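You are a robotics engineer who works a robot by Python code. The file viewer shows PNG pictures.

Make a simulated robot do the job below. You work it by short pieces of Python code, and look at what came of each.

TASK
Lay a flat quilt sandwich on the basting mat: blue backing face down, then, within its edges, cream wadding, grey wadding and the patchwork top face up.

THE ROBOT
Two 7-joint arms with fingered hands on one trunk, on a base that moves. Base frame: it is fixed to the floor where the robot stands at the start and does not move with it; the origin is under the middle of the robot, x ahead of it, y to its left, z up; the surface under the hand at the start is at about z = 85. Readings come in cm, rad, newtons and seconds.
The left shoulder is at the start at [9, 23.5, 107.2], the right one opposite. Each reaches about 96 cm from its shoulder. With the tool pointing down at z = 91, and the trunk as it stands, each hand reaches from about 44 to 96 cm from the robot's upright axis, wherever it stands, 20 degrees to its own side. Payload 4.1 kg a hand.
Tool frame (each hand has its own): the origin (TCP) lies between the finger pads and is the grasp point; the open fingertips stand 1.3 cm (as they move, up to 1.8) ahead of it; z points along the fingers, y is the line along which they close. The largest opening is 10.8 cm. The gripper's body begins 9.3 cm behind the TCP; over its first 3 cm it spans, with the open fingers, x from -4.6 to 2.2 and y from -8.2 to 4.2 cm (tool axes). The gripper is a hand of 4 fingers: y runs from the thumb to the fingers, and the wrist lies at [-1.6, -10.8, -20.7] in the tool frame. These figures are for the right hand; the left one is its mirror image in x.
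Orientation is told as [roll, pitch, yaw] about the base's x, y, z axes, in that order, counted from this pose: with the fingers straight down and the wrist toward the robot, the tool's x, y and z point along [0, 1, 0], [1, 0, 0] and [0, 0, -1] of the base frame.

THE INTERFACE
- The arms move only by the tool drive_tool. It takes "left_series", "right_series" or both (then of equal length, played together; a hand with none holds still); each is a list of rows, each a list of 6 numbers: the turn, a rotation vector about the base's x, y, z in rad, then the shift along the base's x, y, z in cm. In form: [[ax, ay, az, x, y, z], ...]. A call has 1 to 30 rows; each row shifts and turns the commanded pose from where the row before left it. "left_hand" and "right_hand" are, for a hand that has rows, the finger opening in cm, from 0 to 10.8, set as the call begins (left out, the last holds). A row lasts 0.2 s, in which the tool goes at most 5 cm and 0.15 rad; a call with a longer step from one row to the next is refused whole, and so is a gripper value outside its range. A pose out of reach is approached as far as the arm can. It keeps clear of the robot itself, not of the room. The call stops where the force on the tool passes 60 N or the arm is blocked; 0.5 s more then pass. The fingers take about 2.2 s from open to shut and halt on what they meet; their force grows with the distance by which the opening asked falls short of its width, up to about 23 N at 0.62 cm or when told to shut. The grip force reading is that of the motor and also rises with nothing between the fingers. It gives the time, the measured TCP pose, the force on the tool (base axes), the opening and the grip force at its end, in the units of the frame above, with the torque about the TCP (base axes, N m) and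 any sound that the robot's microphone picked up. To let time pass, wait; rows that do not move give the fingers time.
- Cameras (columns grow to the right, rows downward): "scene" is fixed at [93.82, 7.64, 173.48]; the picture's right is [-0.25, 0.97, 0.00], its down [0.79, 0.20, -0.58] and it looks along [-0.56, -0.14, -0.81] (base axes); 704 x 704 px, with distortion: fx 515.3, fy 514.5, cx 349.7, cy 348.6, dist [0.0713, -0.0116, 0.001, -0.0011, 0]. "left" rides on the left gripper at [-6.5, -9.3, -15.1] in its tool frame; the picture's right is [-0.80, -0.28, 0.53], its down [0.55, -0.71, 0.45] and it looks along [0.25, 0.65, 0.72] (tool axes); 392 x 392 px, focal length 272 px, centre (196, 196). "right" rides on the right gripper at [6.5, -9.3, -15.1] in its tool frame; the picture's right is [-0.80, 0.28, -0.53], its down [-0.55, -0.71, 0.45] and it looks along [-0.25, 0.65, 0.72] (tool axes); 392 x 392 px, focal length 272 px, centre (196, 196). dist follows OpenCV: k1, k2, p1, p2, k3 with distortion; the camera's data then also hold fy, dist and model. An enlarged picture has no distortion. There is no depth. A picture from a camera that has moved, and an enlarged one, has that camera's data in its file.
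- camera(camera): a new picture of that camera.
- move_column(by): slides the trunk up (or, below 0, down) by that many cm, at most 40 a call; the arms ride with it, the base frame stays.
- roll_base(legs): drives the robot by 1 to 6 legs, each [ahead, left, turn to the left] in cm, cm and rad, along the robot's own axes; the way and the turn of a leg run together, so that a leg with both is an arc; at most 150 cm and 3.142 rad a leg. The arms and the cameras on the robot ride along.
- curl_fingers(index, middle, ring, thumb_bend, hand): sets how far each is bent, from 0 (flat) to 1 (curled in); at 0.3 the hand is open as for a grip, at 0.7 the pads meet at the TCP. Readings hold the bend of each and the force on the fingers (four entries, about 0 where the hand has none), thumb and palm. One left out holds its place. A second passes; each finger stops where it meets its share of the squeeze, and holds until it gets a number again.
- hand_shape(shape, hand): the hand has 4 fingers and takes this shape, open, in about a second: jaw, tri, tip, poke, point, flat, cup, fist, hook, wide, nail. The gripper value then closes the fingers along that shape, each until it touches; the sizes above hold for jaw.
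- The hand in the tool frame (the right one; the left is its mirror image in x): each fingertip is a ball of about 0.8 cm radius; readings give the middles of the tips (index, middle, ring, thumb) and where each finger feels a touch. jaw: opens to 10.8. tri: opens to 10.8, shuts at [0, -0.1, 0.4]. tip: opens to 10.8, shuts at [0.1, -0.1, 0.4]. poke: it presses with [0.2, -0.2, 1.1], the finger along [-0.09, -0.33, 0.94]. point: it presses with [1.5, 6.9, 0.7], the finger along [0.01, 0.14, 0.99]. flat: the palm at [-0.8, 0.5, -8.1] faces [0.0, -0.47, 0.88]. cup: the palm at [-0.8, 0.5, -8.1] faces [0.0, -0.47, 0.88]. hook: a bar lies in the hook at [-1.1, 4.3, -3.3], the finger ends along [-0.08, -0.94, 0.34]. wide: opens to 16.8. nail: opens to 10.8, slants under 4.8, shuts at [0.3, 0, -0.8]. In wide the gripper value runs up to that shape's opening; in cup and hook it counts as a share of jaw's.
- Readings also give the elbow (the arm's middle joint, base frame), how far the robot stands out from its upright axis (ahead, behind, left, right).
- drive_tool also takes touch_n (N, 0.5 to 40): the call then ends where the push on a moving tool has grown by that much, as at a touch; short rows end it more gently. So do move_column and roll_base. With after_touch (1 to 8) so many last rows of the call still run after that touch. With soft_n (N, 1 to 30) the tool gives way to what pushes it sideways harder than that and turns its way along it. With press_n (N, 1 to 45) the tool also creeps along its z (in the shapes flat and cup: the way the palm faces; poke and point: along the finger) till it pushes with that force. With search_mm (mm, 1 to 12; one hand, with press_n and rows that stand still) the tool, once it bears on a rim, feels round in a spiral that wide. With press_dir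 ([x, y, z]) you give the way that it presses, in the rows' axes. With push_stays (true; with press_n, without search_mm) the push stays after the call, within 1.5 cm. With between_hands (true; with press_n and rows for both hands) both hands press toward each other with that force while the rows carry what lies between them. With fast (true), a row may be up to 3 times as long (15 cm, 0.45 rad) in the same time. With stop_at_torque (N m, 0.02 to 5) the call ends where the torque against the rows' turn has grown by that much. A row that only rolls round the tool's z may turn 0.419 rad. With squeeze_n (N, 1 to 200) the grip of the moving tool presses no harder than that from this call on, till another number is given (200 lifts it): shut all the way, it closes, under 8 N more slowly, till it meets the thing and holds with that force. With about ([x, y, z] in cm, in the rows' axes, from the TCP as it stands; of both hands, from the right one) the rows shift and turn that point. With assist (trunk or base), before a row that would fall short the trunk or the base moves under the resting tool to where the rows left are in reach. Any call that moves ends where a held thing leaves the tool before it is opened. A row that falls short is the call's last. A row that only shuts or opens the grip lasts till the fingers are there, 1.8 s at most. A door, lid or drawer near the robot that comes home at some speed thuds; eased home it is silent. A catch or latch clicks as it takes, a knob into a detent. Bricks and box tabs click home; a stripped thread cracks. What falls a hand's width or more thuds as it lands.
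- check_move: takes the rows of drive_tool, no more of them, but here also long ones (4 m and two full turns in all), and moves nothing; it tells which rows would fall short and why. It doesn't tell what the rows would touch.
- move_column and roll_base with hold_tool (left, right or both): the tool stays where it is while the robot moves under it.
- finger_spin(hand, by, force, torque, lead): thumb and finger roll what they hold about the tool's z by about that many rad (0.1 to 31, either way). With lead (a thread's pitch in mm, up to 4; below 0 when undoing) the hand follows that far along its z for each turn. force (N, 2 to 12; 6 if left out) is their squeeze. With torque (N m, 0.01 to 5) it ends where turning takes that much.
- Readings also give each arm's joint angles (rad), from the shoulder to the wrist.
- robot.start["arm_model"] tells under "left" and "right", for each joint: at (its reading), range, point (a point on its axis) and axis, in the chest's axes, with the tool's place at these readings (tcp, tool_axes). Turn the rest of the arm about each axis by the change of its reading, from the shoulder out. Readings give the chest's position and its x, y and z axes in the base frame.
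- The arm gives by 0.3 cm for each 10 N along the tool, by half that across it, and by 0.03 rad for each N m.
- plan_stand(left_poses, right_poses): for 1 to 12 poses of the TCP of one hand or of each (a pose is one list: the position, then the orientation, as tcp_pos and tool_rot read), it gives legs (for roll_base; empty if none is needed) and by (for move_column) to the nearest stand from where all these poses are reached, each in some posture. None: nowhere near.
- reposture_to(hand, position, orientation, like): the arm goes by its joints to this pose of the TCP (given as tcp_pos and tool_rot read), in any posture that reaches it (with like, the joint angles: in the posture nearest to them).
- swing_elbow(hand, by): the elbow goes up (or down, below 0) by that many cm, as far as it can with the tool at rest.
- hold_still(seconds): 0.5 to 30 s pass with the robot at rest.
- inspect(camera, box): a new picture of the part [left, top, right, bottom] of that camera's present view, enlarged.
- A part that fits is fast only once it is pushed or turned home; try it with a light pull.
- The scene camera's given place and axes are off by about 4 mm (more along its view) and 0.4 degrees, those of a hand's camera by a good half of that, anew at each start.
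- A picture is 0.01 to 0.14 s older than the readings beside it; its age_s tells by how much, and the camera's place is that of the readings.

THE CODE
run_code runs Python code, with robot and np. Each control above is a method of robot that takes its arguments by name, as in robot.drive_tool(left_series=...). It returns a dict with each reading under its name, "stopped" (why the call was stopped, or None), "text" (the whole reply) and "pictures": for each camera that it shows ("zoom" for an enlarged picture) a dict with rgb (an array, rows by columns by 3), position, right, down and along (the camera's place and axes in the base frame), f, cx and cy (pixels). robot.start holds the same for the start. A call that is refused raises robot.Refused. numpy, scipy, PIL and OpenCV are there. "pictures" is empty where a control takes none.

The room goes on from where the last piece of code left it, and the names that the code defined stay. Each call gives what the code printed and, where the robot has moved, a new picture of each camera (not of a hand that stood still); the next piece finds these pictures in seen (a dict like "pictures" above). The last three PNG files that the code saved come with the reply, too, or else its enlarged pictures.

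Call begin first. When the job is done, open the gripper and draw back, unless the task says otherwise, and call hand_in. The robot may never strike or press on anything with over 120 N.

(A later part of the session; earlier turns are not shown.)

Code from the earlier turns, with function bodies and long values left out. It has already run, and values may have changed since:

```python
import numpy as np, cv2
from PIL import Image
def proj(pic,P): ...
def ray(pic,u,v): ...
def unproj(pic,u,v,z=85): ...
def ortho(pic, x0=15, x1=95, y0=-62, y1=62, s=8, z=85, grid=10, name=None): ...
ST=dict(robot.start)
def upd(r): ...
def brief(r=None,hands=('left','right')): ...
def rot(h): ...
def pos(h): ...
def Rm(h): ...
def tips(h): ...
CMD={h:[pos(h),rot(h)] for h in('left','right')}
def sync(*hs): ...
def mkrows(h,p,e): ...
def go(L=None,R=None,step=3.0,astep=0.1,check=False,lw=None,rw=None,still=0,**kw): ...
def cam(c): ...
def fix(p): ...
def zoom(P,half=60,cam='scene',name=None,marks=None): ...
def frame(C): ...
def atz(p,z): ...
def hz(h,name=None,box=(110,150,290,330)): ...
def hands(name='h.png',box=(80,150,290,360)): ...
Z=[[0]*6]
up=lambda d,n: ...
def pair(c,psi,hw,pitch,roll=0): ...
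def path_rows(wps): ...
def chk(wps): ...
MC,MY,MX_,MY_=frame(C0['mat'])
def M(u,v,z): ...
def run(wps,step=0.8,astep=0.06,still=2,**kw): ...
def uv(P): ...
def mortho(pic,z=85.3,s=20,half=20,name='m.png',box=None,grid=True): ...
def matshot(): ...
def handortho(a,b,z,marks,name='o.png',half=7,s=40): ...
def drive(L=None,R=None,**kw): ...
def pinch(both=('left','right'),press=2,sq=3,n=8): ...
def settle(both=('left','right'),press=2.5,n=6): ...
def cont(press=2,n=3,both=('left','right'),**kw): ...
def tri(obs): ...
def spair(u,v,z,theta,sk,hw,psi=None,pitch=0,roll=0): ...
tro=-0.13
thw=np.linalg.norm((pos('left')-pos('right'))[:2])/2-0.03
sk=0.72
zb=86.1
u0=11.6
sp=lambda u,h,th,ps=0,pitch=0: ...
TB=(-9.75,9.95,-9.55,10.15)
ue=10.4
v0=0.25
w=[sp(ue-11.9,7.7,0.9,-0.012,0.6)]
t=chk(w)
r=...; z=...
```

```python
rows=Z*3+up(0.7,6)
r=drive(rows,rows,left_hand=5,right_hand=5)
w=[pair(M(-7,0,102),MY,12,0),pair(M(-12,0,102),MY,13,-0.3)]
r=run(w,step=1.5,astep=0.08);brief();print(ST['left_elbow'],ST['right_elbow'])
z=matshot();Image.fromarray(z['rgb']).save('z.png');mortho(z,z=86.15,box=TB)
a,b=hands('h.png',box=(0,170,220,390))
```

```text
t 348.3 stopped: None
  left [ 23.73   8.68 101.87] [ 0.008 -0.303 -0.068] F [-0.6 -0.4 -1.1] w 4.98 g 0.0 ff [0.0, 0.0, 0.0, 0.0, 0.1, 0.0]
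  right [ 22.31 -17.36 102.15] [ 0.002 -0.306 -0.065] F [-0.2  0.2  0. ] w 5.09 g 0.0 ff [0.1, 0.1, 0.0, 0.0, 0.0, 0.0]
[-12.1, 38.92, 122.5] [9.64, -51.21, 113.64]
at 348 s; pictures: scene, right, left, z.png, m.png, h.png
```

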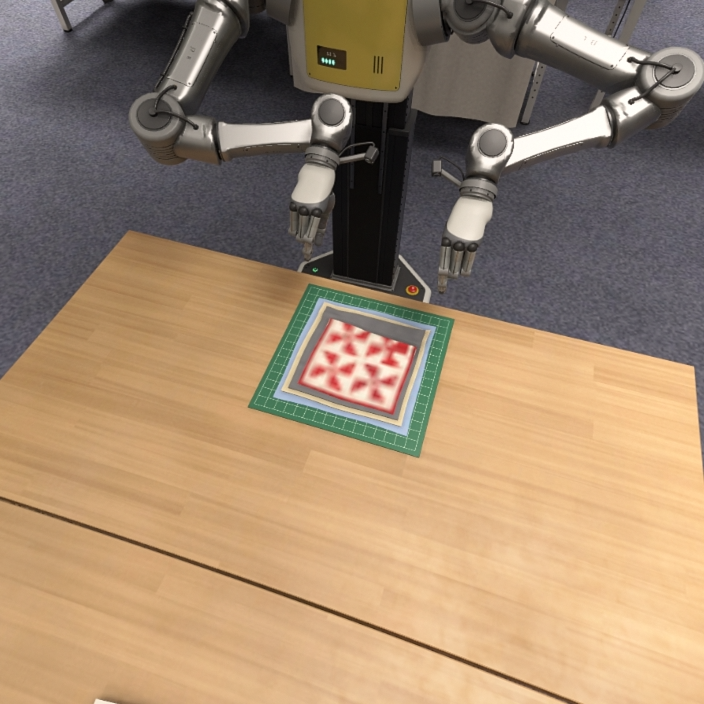

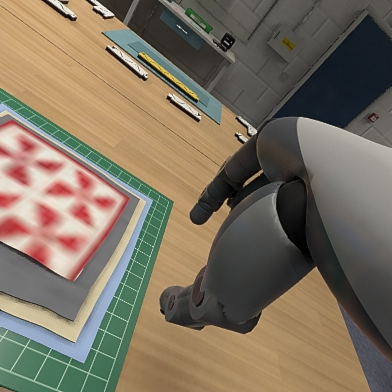

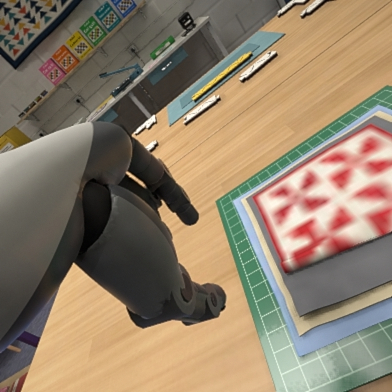

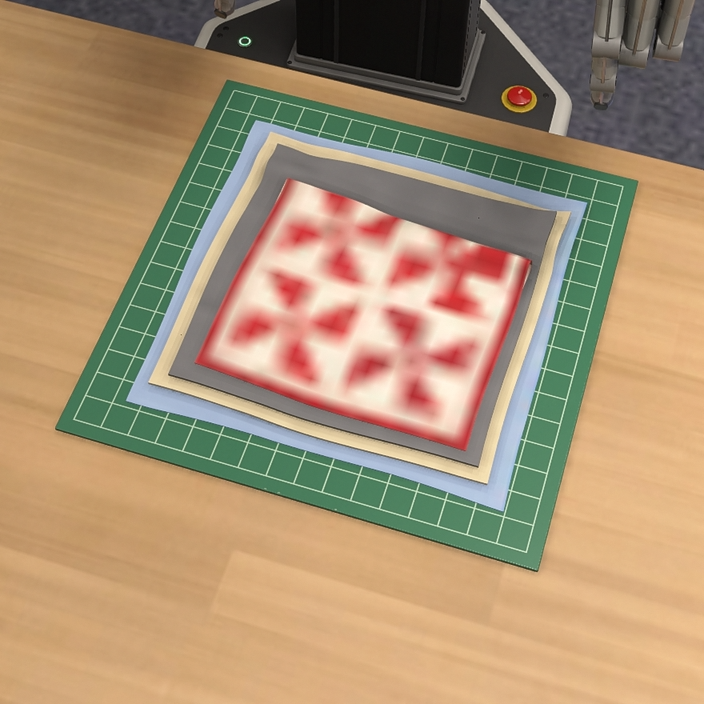

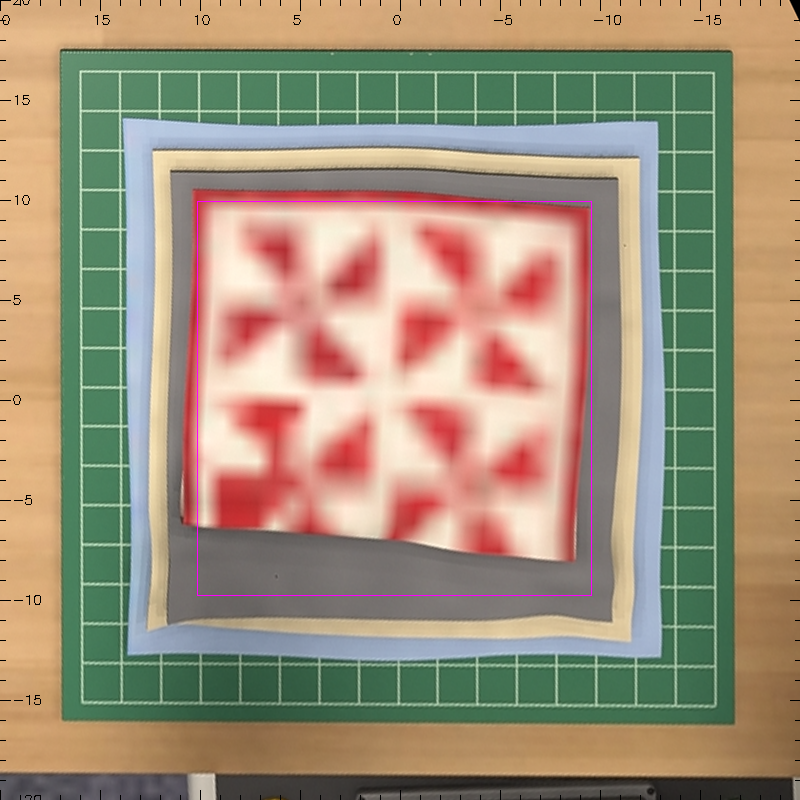

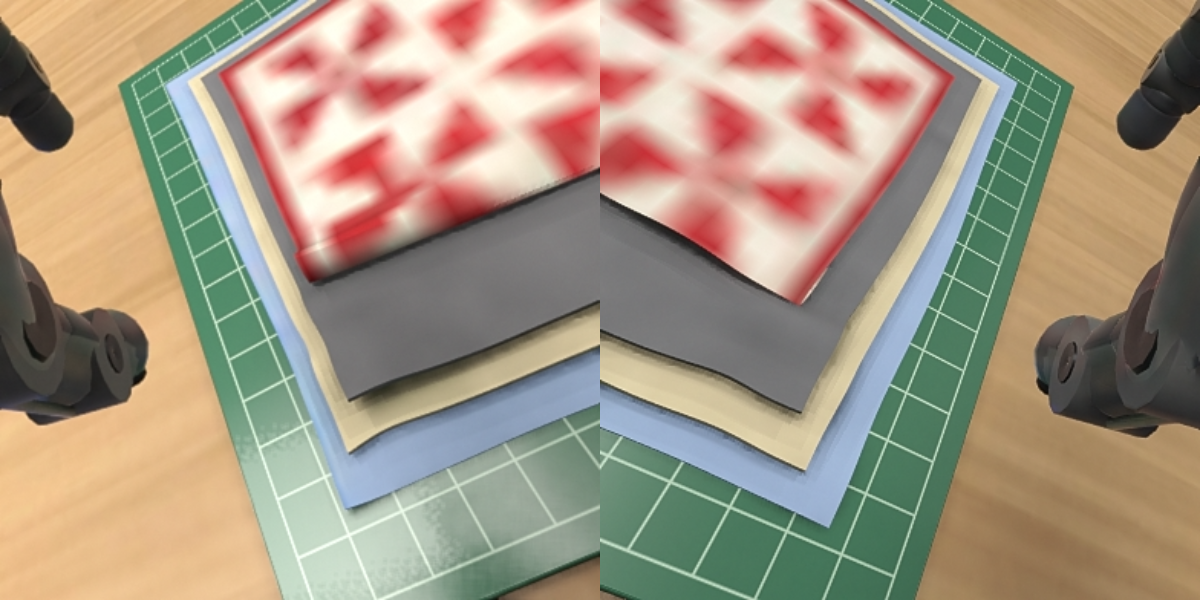

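```python
STACK=z
tFL=M(10.5,10.35,86.2);tFR=M(9.6,-9.45,86.2)
e=(tFL-tFR);ey=e/np.linalg.norm(e);ex=np.array([ey[1],-ey[0],0]);tyaw=np.arctan2(ex[1],ex[0]);fm=(tFL+tFR)/2;print(tyaw-MY)
thw=8.0
w=[pair(M(0,0.4,100),tyaw,10,0,tro),pair(atz(fm-3.0*ex,94),tyaw,thw,0,tro),pair(atz(fm-3.0*ex,88.6),tyaw,thw,0,tro)]
print(chk(w))
r=run(w[:2],step=1.5,astep=0.08,left_hand=3,right_hand=3)
if not r['stopped']: r=run(w[2:],step=0.8,still=3)
brief();print(ST['left_elbow'],ST['right_elbow'])
a,b=hands('h.png',box=(40,130,300,390))
handortho(a,b,86.25,[tFL,tFR])
```

```text
-0.04542327942157713
every row is in reach
left fingertips at the last pose, as now bent (base frame): [[46.0, 2.7, 88.2], [42.6, 4.7, 93.5], [42.4, 6.7, 94.2], [39.6, 3.8, 88.2]]
right fingertips at the last pose, as now bent (base frame): [[44.7, -13.2, 88.2], [40.8, -14.4, 93.6], [40.2, -16.2, 94.2], [38.0, -12.8, 88.3]]
t 354.4 stopped: None
  left [42.89  3.14 88.61] [-0.133 -0.004 -0.118] F [ 0.6 -0.3 -0.5] w 3.28 g 0.1 ff [0.1, 0.1, 0.0, 0.1, 0.0, 0.0]
  right [ 41.19 -12.87  88.71] [ 0.13  -0.001 -0.11 ] F [ 0.4 -0.2 -0.2] w 2.94 g 0.0 ff [0.0, 0.0, 0.0, 0.1, 0.0, 0.0]
[3.4, 26.74, 115.87] [9.35, -43.28, 111.7]
at 354 s; pictures: scene, right, left, h.png, o.png
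```

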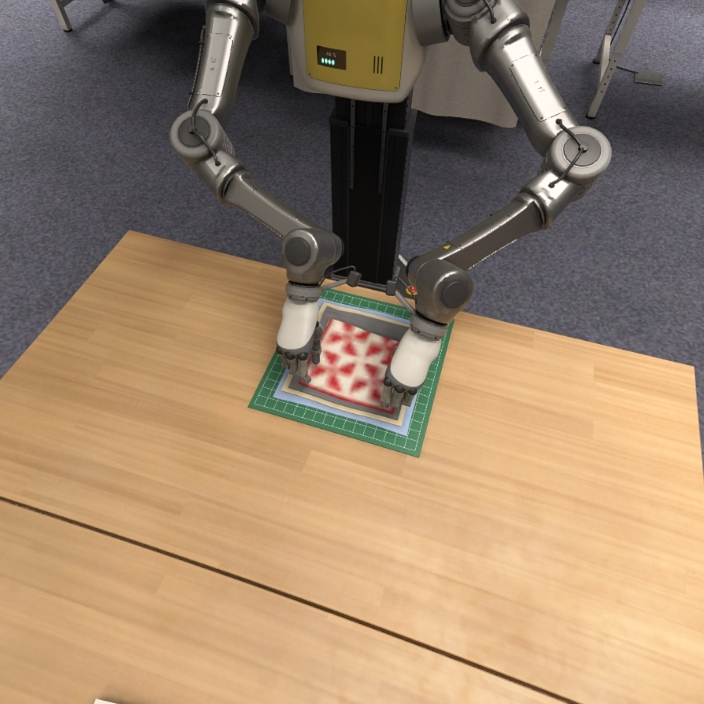

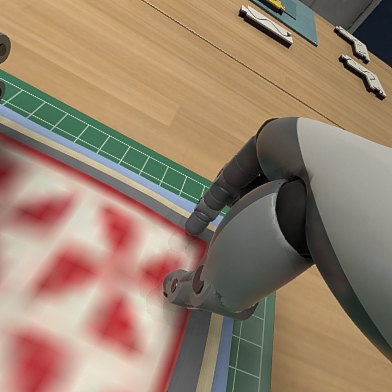

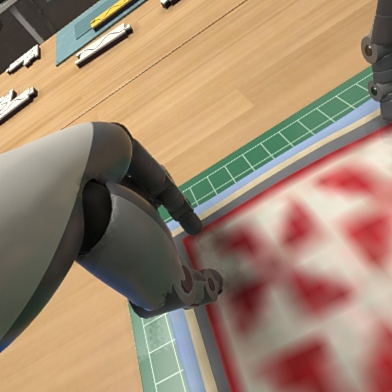

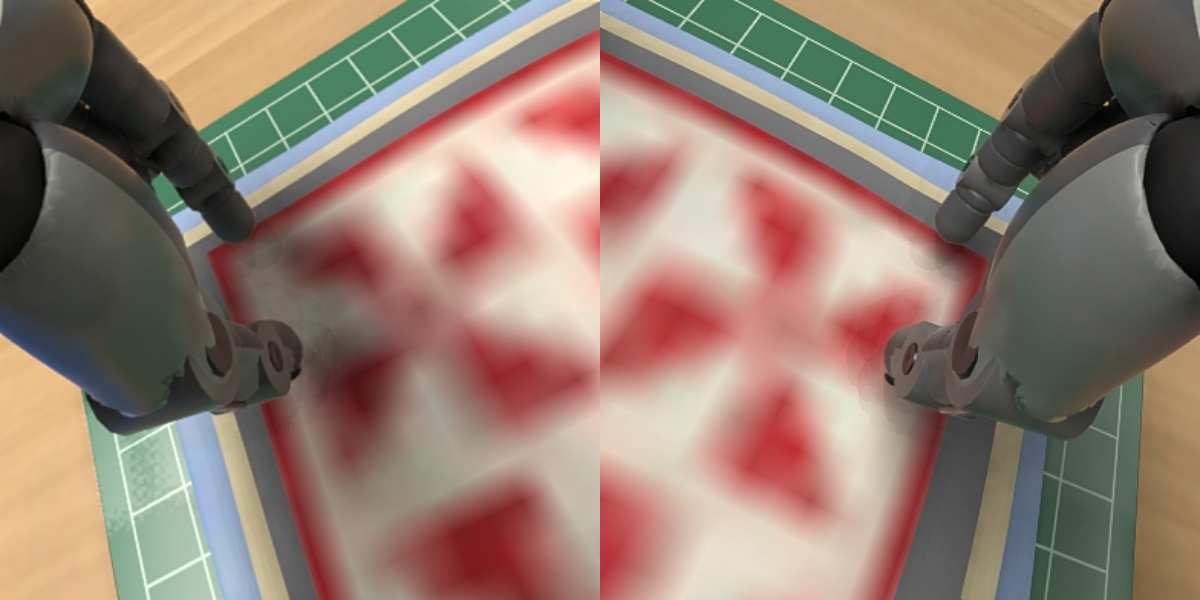

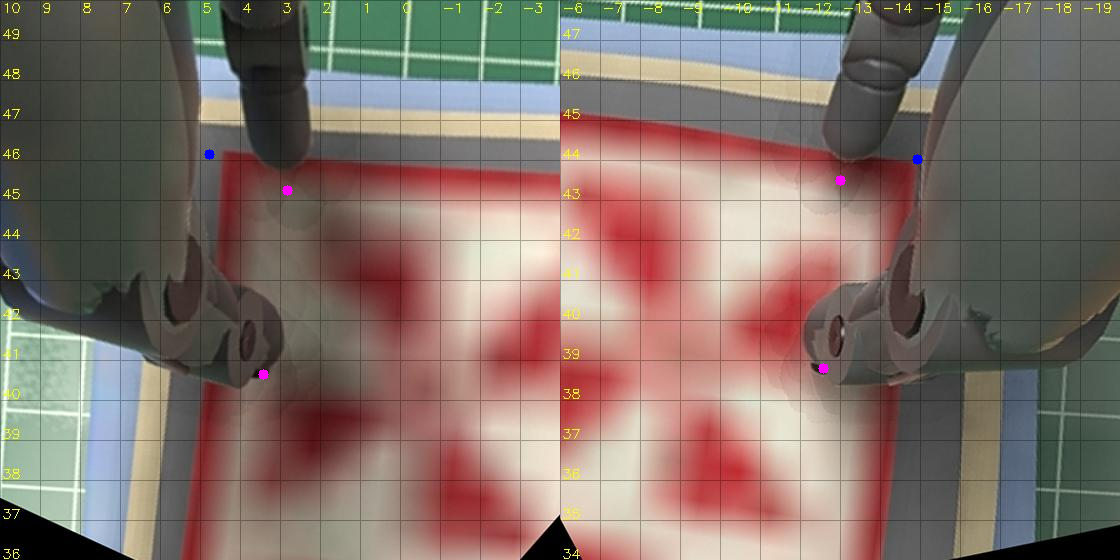

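```python
go(R=(atz(CMD['right'][0],87.75),None),step=0.3,still=2);brief(hands=['right'])
for i in range(8):
    r=drive(None,Z*5,press_n=1,squeeze_n=3);f=r['right_mean force'][2];print(f,pos('right')[2])
    if r['stopped'] or f>0.65: break
hands('h0.png')
```

```text
t 355.5 stopped: None
  right [ 41.22 -12.77  87.92] [ 0.13  -0.001 -0.11 ] F [ 0.5 -0.3  0.7] w 2.94 g 0.0 ff [0.1, 0.0, 0.0, 0.1, 0.0, 0.0]
-0.17 87.61
-0.05 87.46
0.59 87.41
1.21 87.27
at 361 s; pictures: scene, right, h0.png
```

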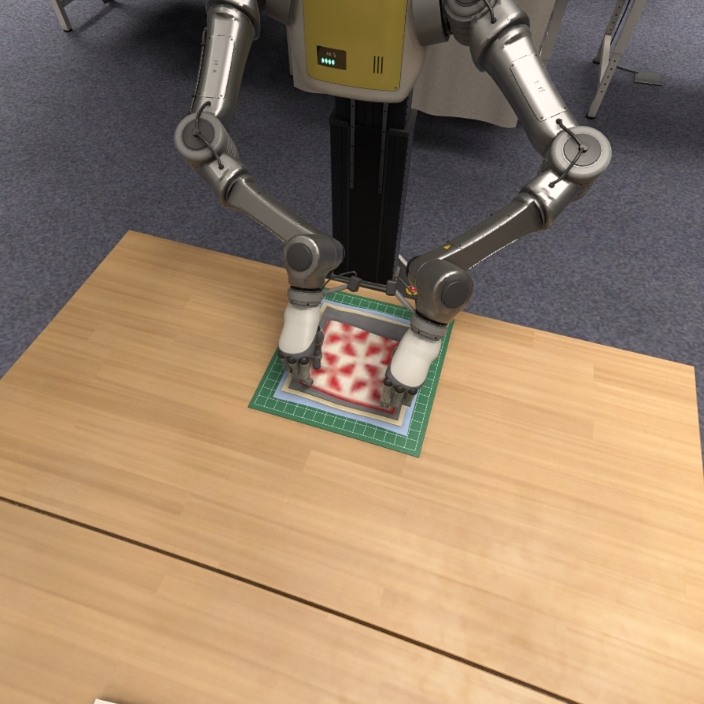

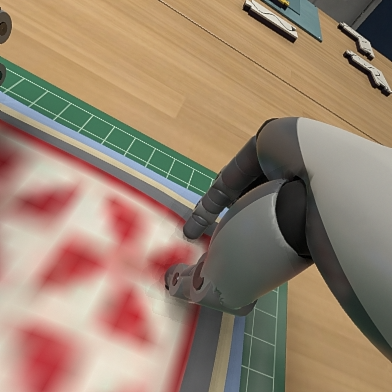

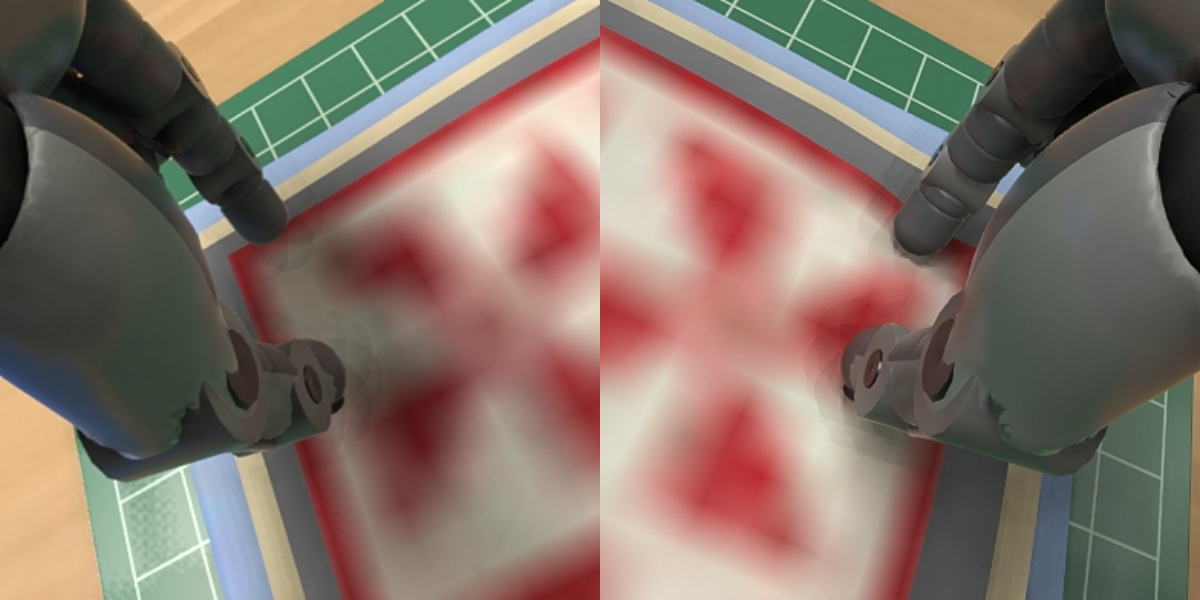

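```python
brief(hands=['right']);print(ST['right_fingertips'])
r=drive(None,Z*3,press_n=1,right_hand=1.2,squeeze_n=3);brief(hands=['right']);print(ST['right_fingertips'],r['right_mean force'])
hz('right','h0.png',box=(110,150,290,330));z=zoom(M(8,-9,86),half=35,name='z.png')
```

```text
t 361.1 stopped: None
  right [ 41.32 -12.69  87.27] [ 0.13  -0.001 -0.11 ] F [ 0.3 -0.4  1.4] w 2.28 g 1.0 ff [0.0, 0.0, 0.0, 0.0, 0.0, 0.0]
[[0.1, 1.84, 0.37], [-0.99, -0.37, -5.23], [-2.72, -0.73, -6.11], [-0.09, -1.84, 0.34]]
t 362.2 stopped: None
  right [ 41.27 -12.65  87.24] [ 0.13  -0.001 -0.11 ] F [-0.4  0.6  1.1] w 1.89 g 2.4 ff [0.0, 0.0, 0.0, 0.0, 0.0, 0.0]
[[0.1, 1.39, 0.22], [-1.05, -0.46, -5.7], [-2.68, -0.55, -6.59], [0.0, -1.47, 0.19]] [0.0, -0.04, 0.5]
at 362 s; pictures: scene, right, h0.png, z.png
```

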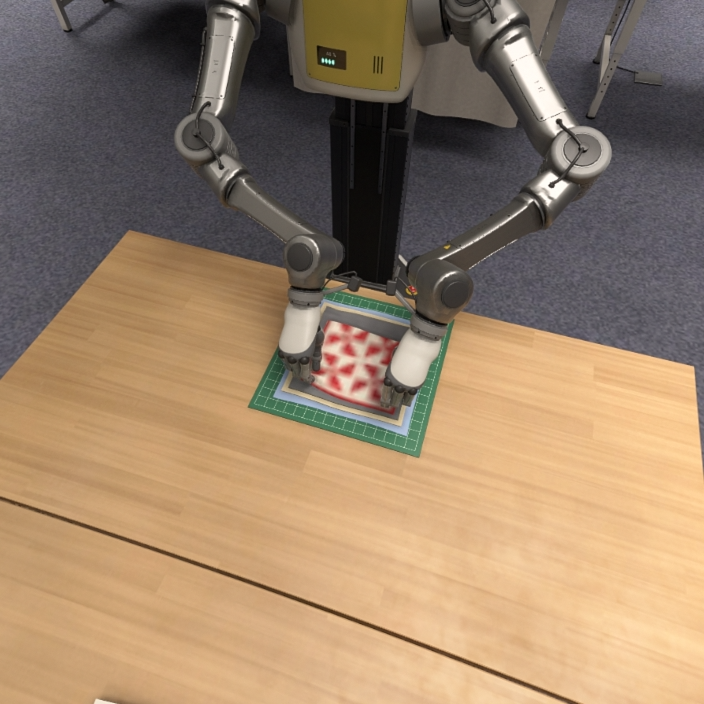

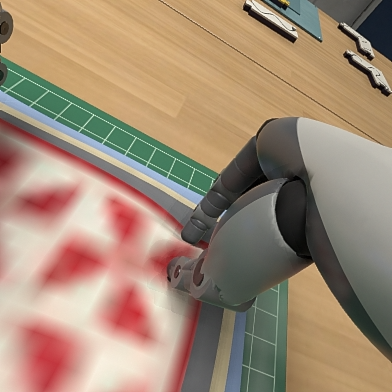

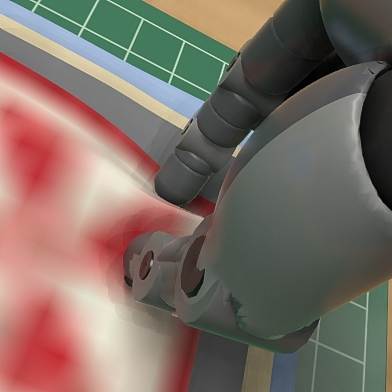

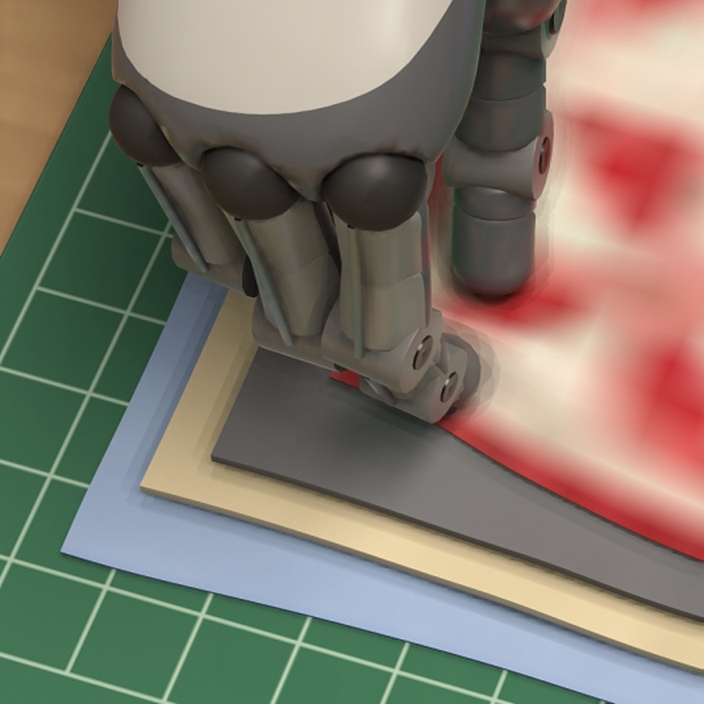

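```python
cont(press=1,n=1,both=('right',),right_hand=0,squeeze_n=3)
if not ST['stopped'] and ST['right_width']>0.6: cont(press=1,n=2,both=('right',))
hz('right','h0.png',box=(110,150,290,330));z=zoom(M(8,-9,86),half=35,name='z.png')
```

```text
[(1.36, 2.9, 87.16, 0.92)]
[[[0.1, 0.97, 0.31], [0.11, -1.03, 0.2]]]
[(1.36, 2.7, 87.16, 0.87)]
[(1.36, 2.9, 87.16, 0.53)]
[[[0.1, 0.97, 0.31], [0.11, -1.03, 0.2]]]
at 366 s; pictures: scene, right, h0.png, z.png
```

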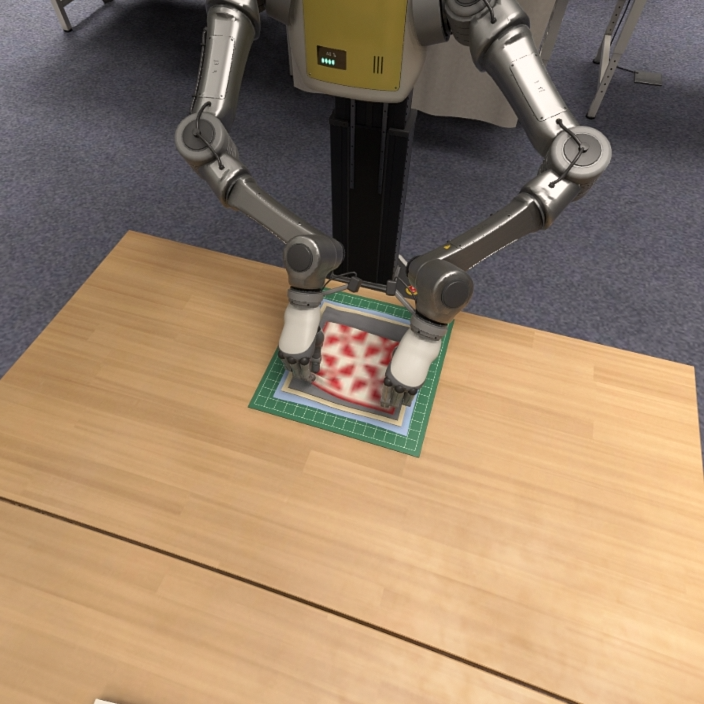

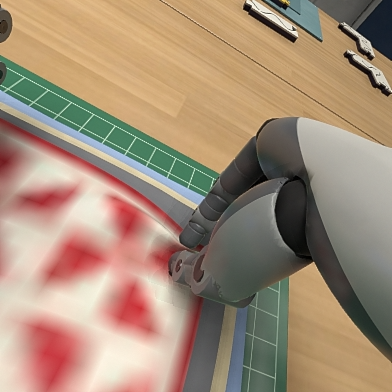

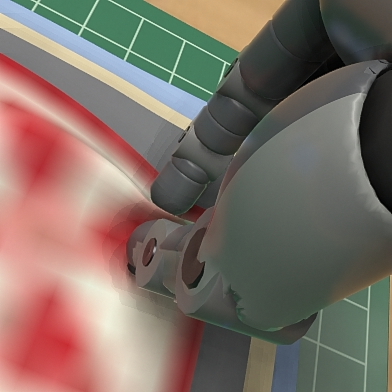

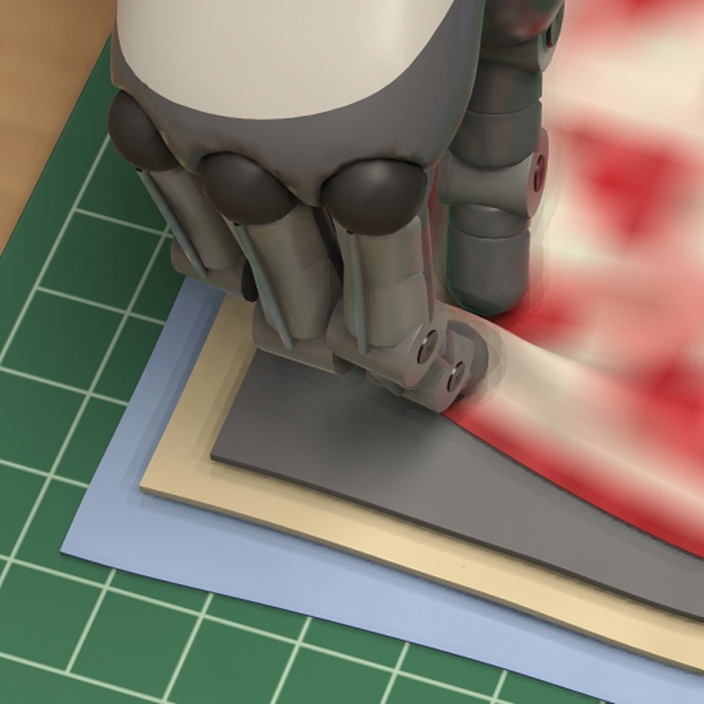

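```python
r=drive(None,up(0.12,8)+Z*2);brief(hands=['right']);print(ST['right_fingertips'])
z=zoom(M(8,-9,86),half=35,name='z.png')
go(L=(atz(CMD['left'][0],87.6),None),step=0.3,still=2);brief(hands=['left'])
for i in range(8):
    r=drive(Z*5,None,press_n=1,squeeze_n=3);f=r['left_mean force'][2];print(f,pos('left')[2],ST['left_width'])
    if r['stopped'] or f>0.65: break
hands('h0.png')
```

```text
STOP stopped in row 6 (right hand): the held thing left the tool; the commanded pose is now the measured one
t 367.2 stopped: stopped in row 6 (right hand): the held thing left the tool; the commanded pose is now the measured one
  right [ 41.32 -12.68  87.54] [ 0.13  -0.001 -0.11 ] F [ 0.1  0.2 -0.1] w 0.68 g 0.1 ff [0.0, 0.0, 0.0, 0.0, 0.0, 0.0]
[[0.11, 1.04, 0.42], [-0.95, -0.44, -5.15], [-2.61, -0.78, -5.99], [0.07, -1.01, 0.33]]
t 369.2 stopped: None
  left [42.6   3.14 87.72] [-0.133 -0.004 -0.118] F [-0.9 -0.2 -0.3] w 3.28 g 0.1 ff [0.0, 0.1, 0.0, 0.0, 0.0, 0.0]
0.11 87.51 2.6
0.71 87.33 2.49
at 372 s; pictures: scene, right, left, z.png, h0.png
```

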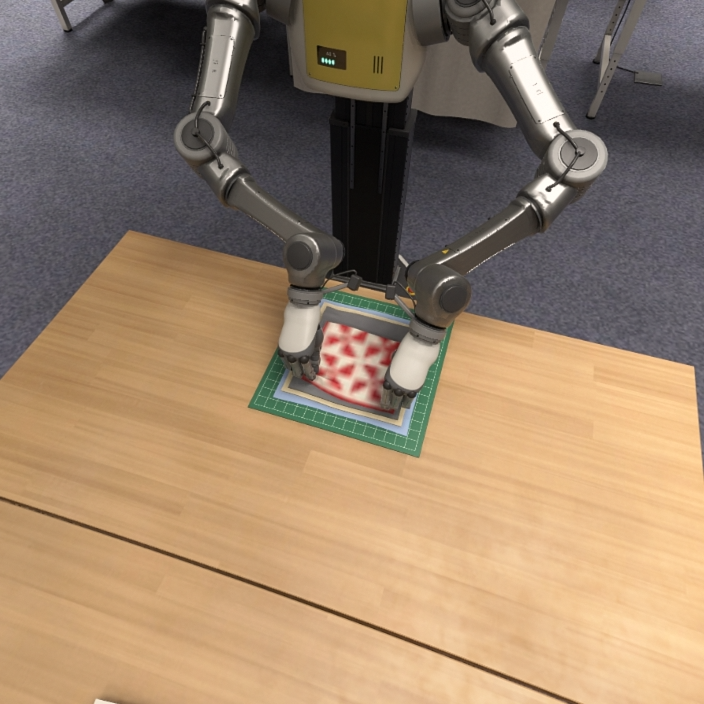

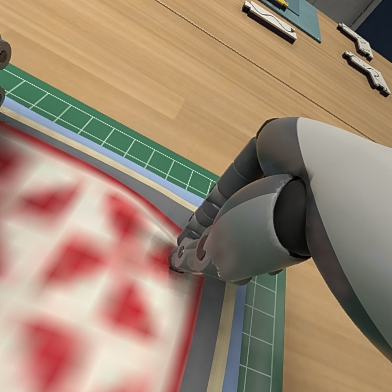

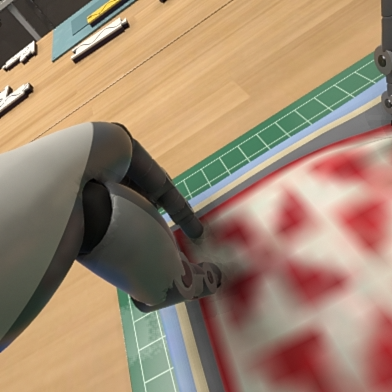

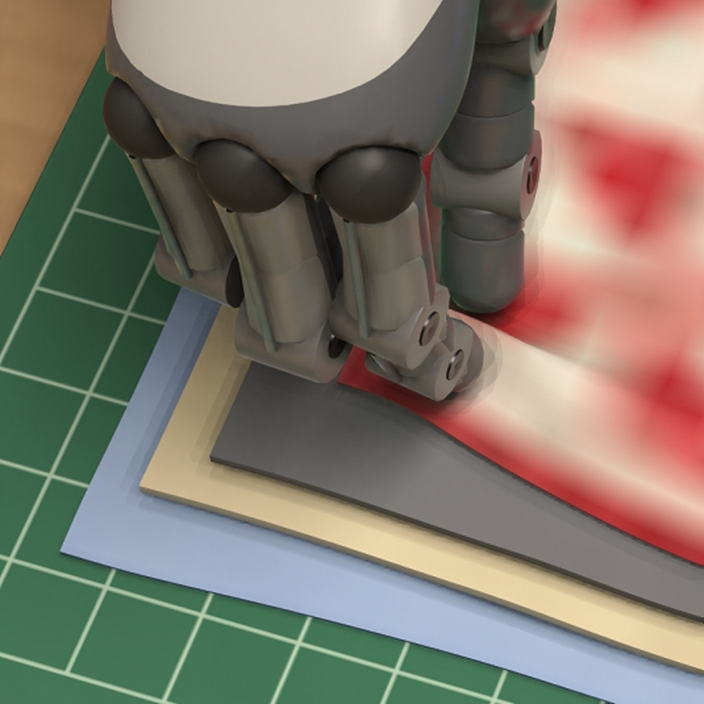

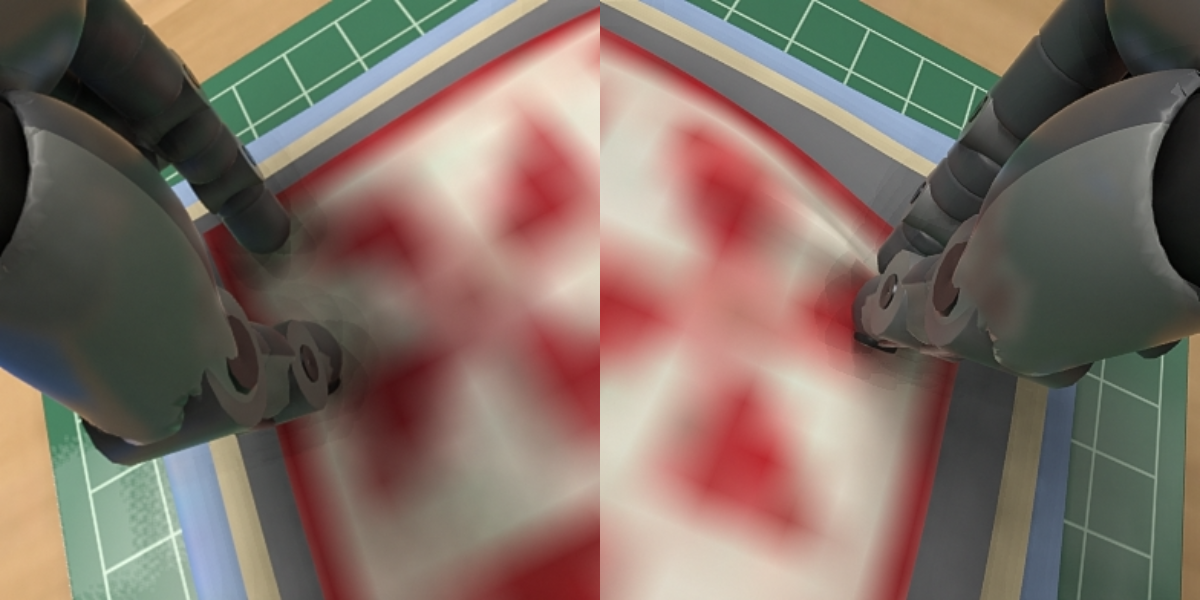

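```python
brief(hands=['right']);print(ST['right_fingertips'])
r=drive(None,up(0.2,6)+Z*2);brief(hands=['right']);print(ST['right_fingertips'])
hz('right','h0.png',box=(110,150,290,330));z=zoom(M(8,-9,86),half=35,name='z.png')
```

```text
t 372.0 stopped: None
  right [ 41.2  -12.72  87.62] [ 0.13  -0.001 -0.11 ] F [ 1.5 -0.5  0.9] w 0.0 g 2.8 ff [0.0, 0.0, 0.1, 0.0, 0.0, 0.1]
[[0.11, 0.85, 0.51], [-0.94, -0.44, -5.71], [-2.65, -0.57, -6.48], [0.06, -0.57, 0.42]]
t 373.7 stopped: None
  right [ 41.39 -12.87  88.68] [ 0.13  -0.001 -0.11 ] F [ 0.4 -0.6 -0.8] w 0.0 g 3.0 ff [0.0, 0.1, 0.1, 0.1, 0.0, 0.0]
[[0.11, 0.85, 0.51], [-0.94, -0.44, -5.71], [-2.65, -0.57, -6.48], [0.06, -0.57, 0.42]]
at 374 s; pictures: scene, right, h0.png, z.png
```

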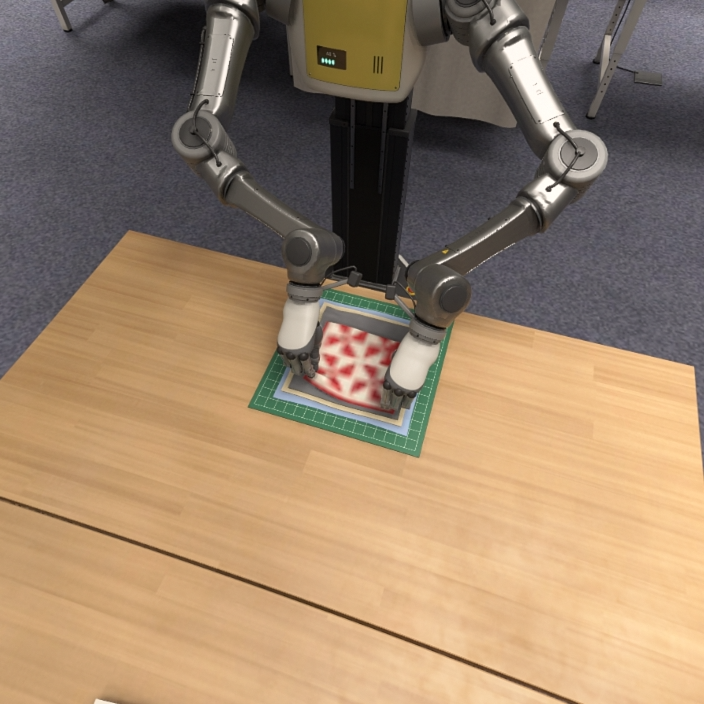

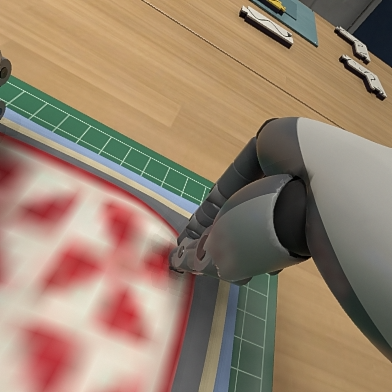

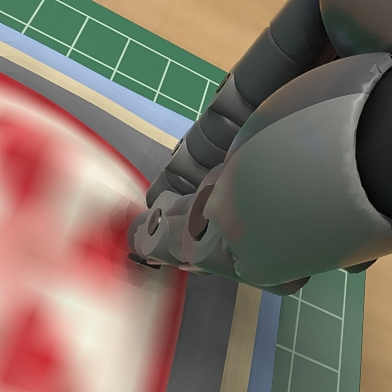

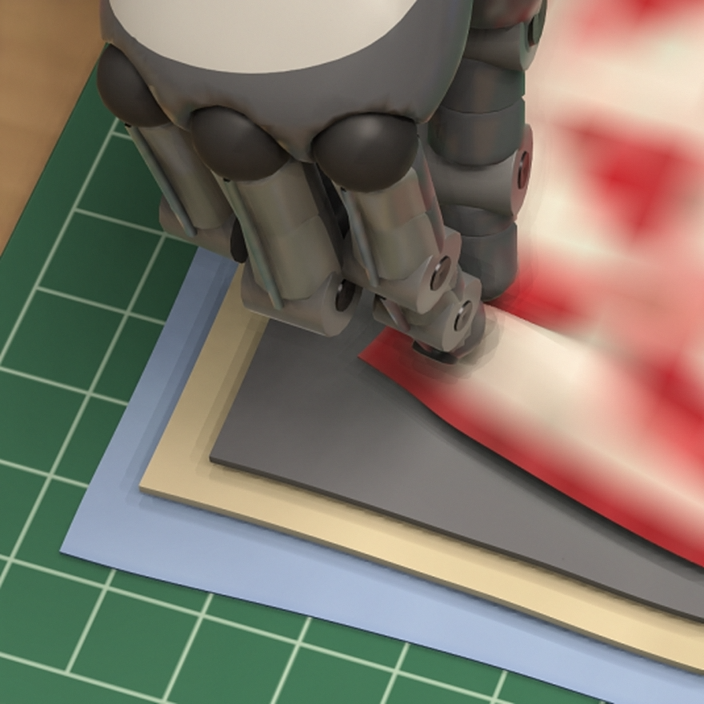

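```python
drive(up(0.2,2),None)
drive(Z*2,None,left_hand=3.3)
go(L=([42.6,3.1,87.55],None),step=0.2,still=2);brief(hands=['left'])
for i in range(8):
    r=drive(Z*5,None,press_n=1);f=r['left_mean force'][2];print(f,pos('left')[2],ST['left_width'])
    if r['stopped'] or f>0.65: break
if not r['stopped']:
    cont(press=1,n=1,both=('left',),left_hand=0,squeeze_n=3)
if not ST['stopped'] and ST['left_width']>0.6: cont(press=1,n=2,both=('left',))
hands('h0.png');z=zoom(M(8,9,86),half=35,name='z.png')
```

```text
t 379.8 stopped: None
  left [42.7   3.14 87.44] [-0.133 -0.004 -0.118] F [ 0.3 -0.7 -0.3] w 3.36 g 0.0 ff [0.0, 0.0, 0.1, 0.1, 0.0, 0.1]
0.29 87.37 3.4
1.11 87.39 2.81
[(0.01, 0.1, 87.38, 1.38)]
[[[-0.25, 0.73, 0.54], [0.03, -1.26, 0.4]]]
at 385 s; pictures: scene, left, h0.png, z.png
```

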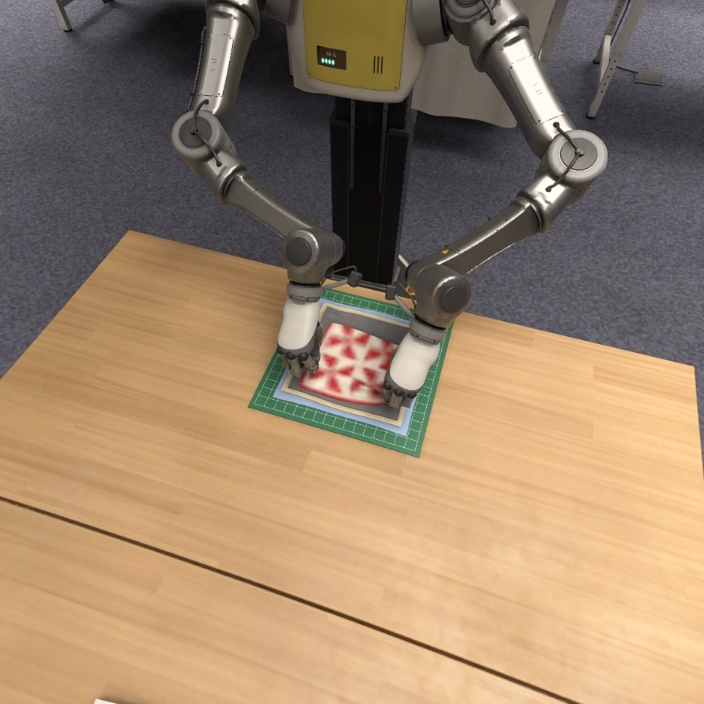

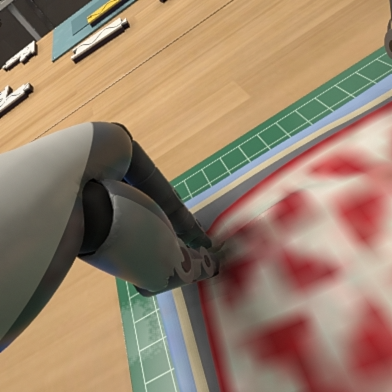

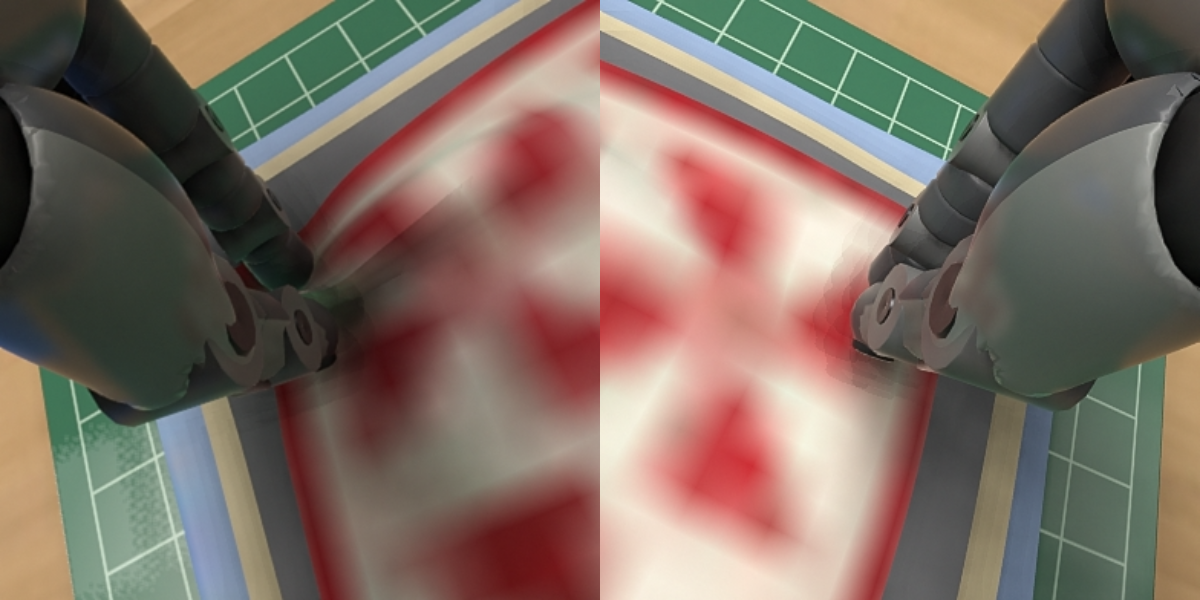

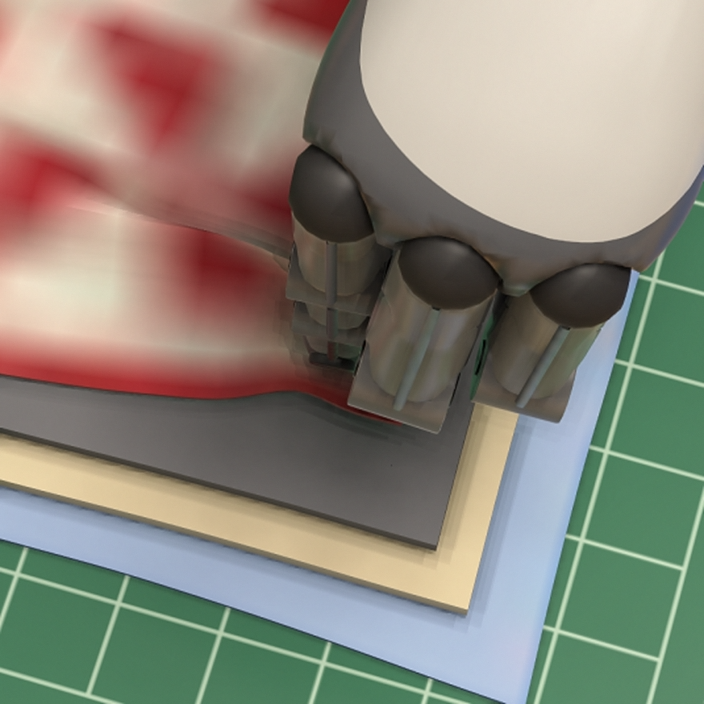

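```python
r=drive(Z*2,Z*2,right_hand=3.8);brief();print(ST['left_fingertips'])
a,b=hands('h.png',box=(40,130,300,390))
handortho(a,b,86.25,[tFL,tFR])
```

```text
t 388.3 stopped: None
  left [42.64  3.19 87.37] [-0.133 -0.004 -0.118] F [ 1.2 -0.3  0.3] w 0.01 g 2.8 ff [0.0, 0.1, 0.0, 0.0, 0.0, 0.1]
  right [ 41.39 -12.87  88.67] [ 0.13  -0.001 -0.11 ] F [0.3 1.3 0.3] w 3.72 g 0.0 ff [0.0, 0.1, 0.1, 0.0, 0.1, 0.1]
[[-0.17, 0.48, 0.5], [0.89, -0.39, -5.62], [2.72, -0.74, -6.53], [-0.11, -1.04, 0.4]]
at 388 s; pictures: scene, right, h.png, o.png
```

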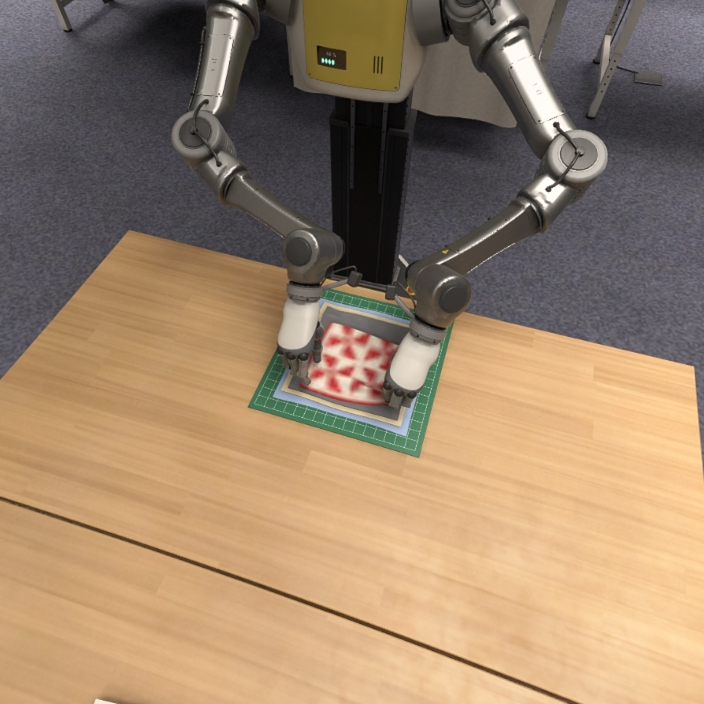

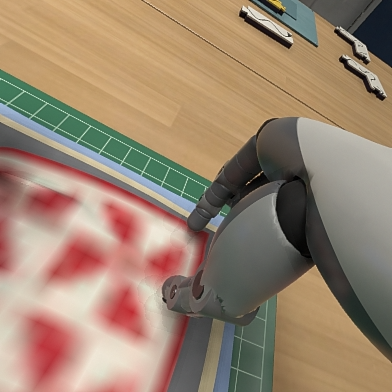

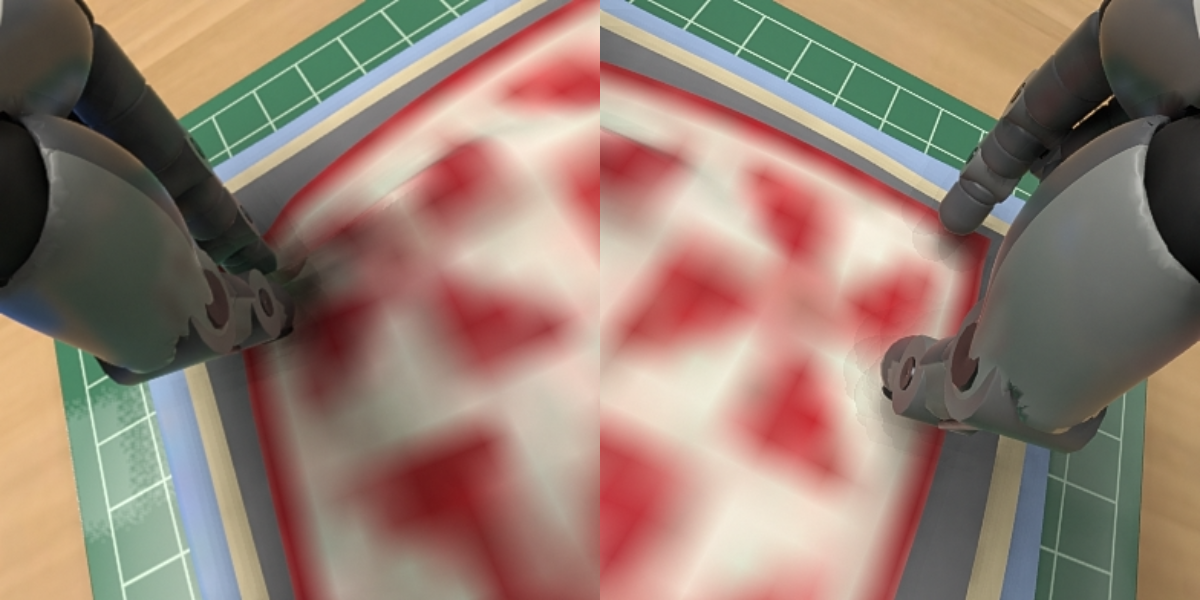

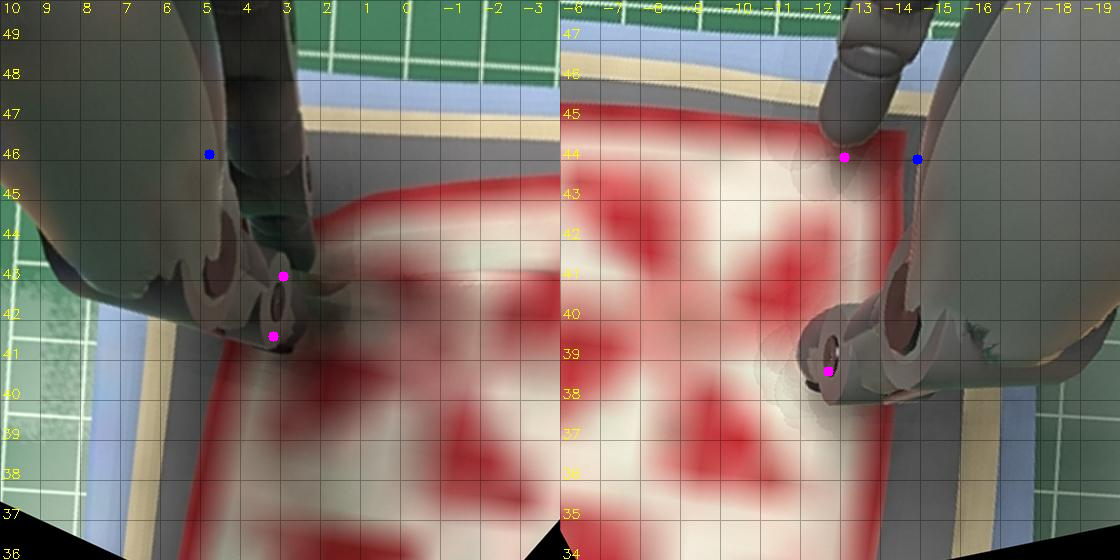

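```python
go(R=([41.25,-12.65,87.4],None),step=0.3,still=2);brief(hands=['right'])
for i in range(5):
    r=drive(None,Z*4,press_n=1);f=r['right_mean force'][2];print(f,pos('right')[2],ST['right_width'])
    if r['stopped'] or f>0.55: break
if not r['stopped']:
    cont(press=1,n=1,both=('right',),right_hand=0,squeeze_n=3)
if not ST['stopped'] and ST['right_width']>0.3: cont(press=1,n=2,both=('right',))
hands('h0.png');z=zoom(M(8,-9,86),half=35,name='z.png')
```

```text
t 389.8 stopped: None
  right [ 41.29 -12.79  87.45] [ 0.13  -0.001 -0.11 ] F [-0.5  0.1  0. ] w 3.72 g 0.0 ff [0.0, 0.1, 0.0, 0.0, 0.0, 0.0]
0.73 87.32 3.71
[(1.11, 0.0, 87.32, 1.17)]
[[[0.03, 1.49, 0.46], [0.06, -1.5, 0.41]]]
[(0.01, 2.6, 87.32, 1.05)]
[[[0.24, 0.44, 0.39], [0.11, -0.62, 0.38]]]
at 393 s; pictures: scene, right, h0.png, z.png
```

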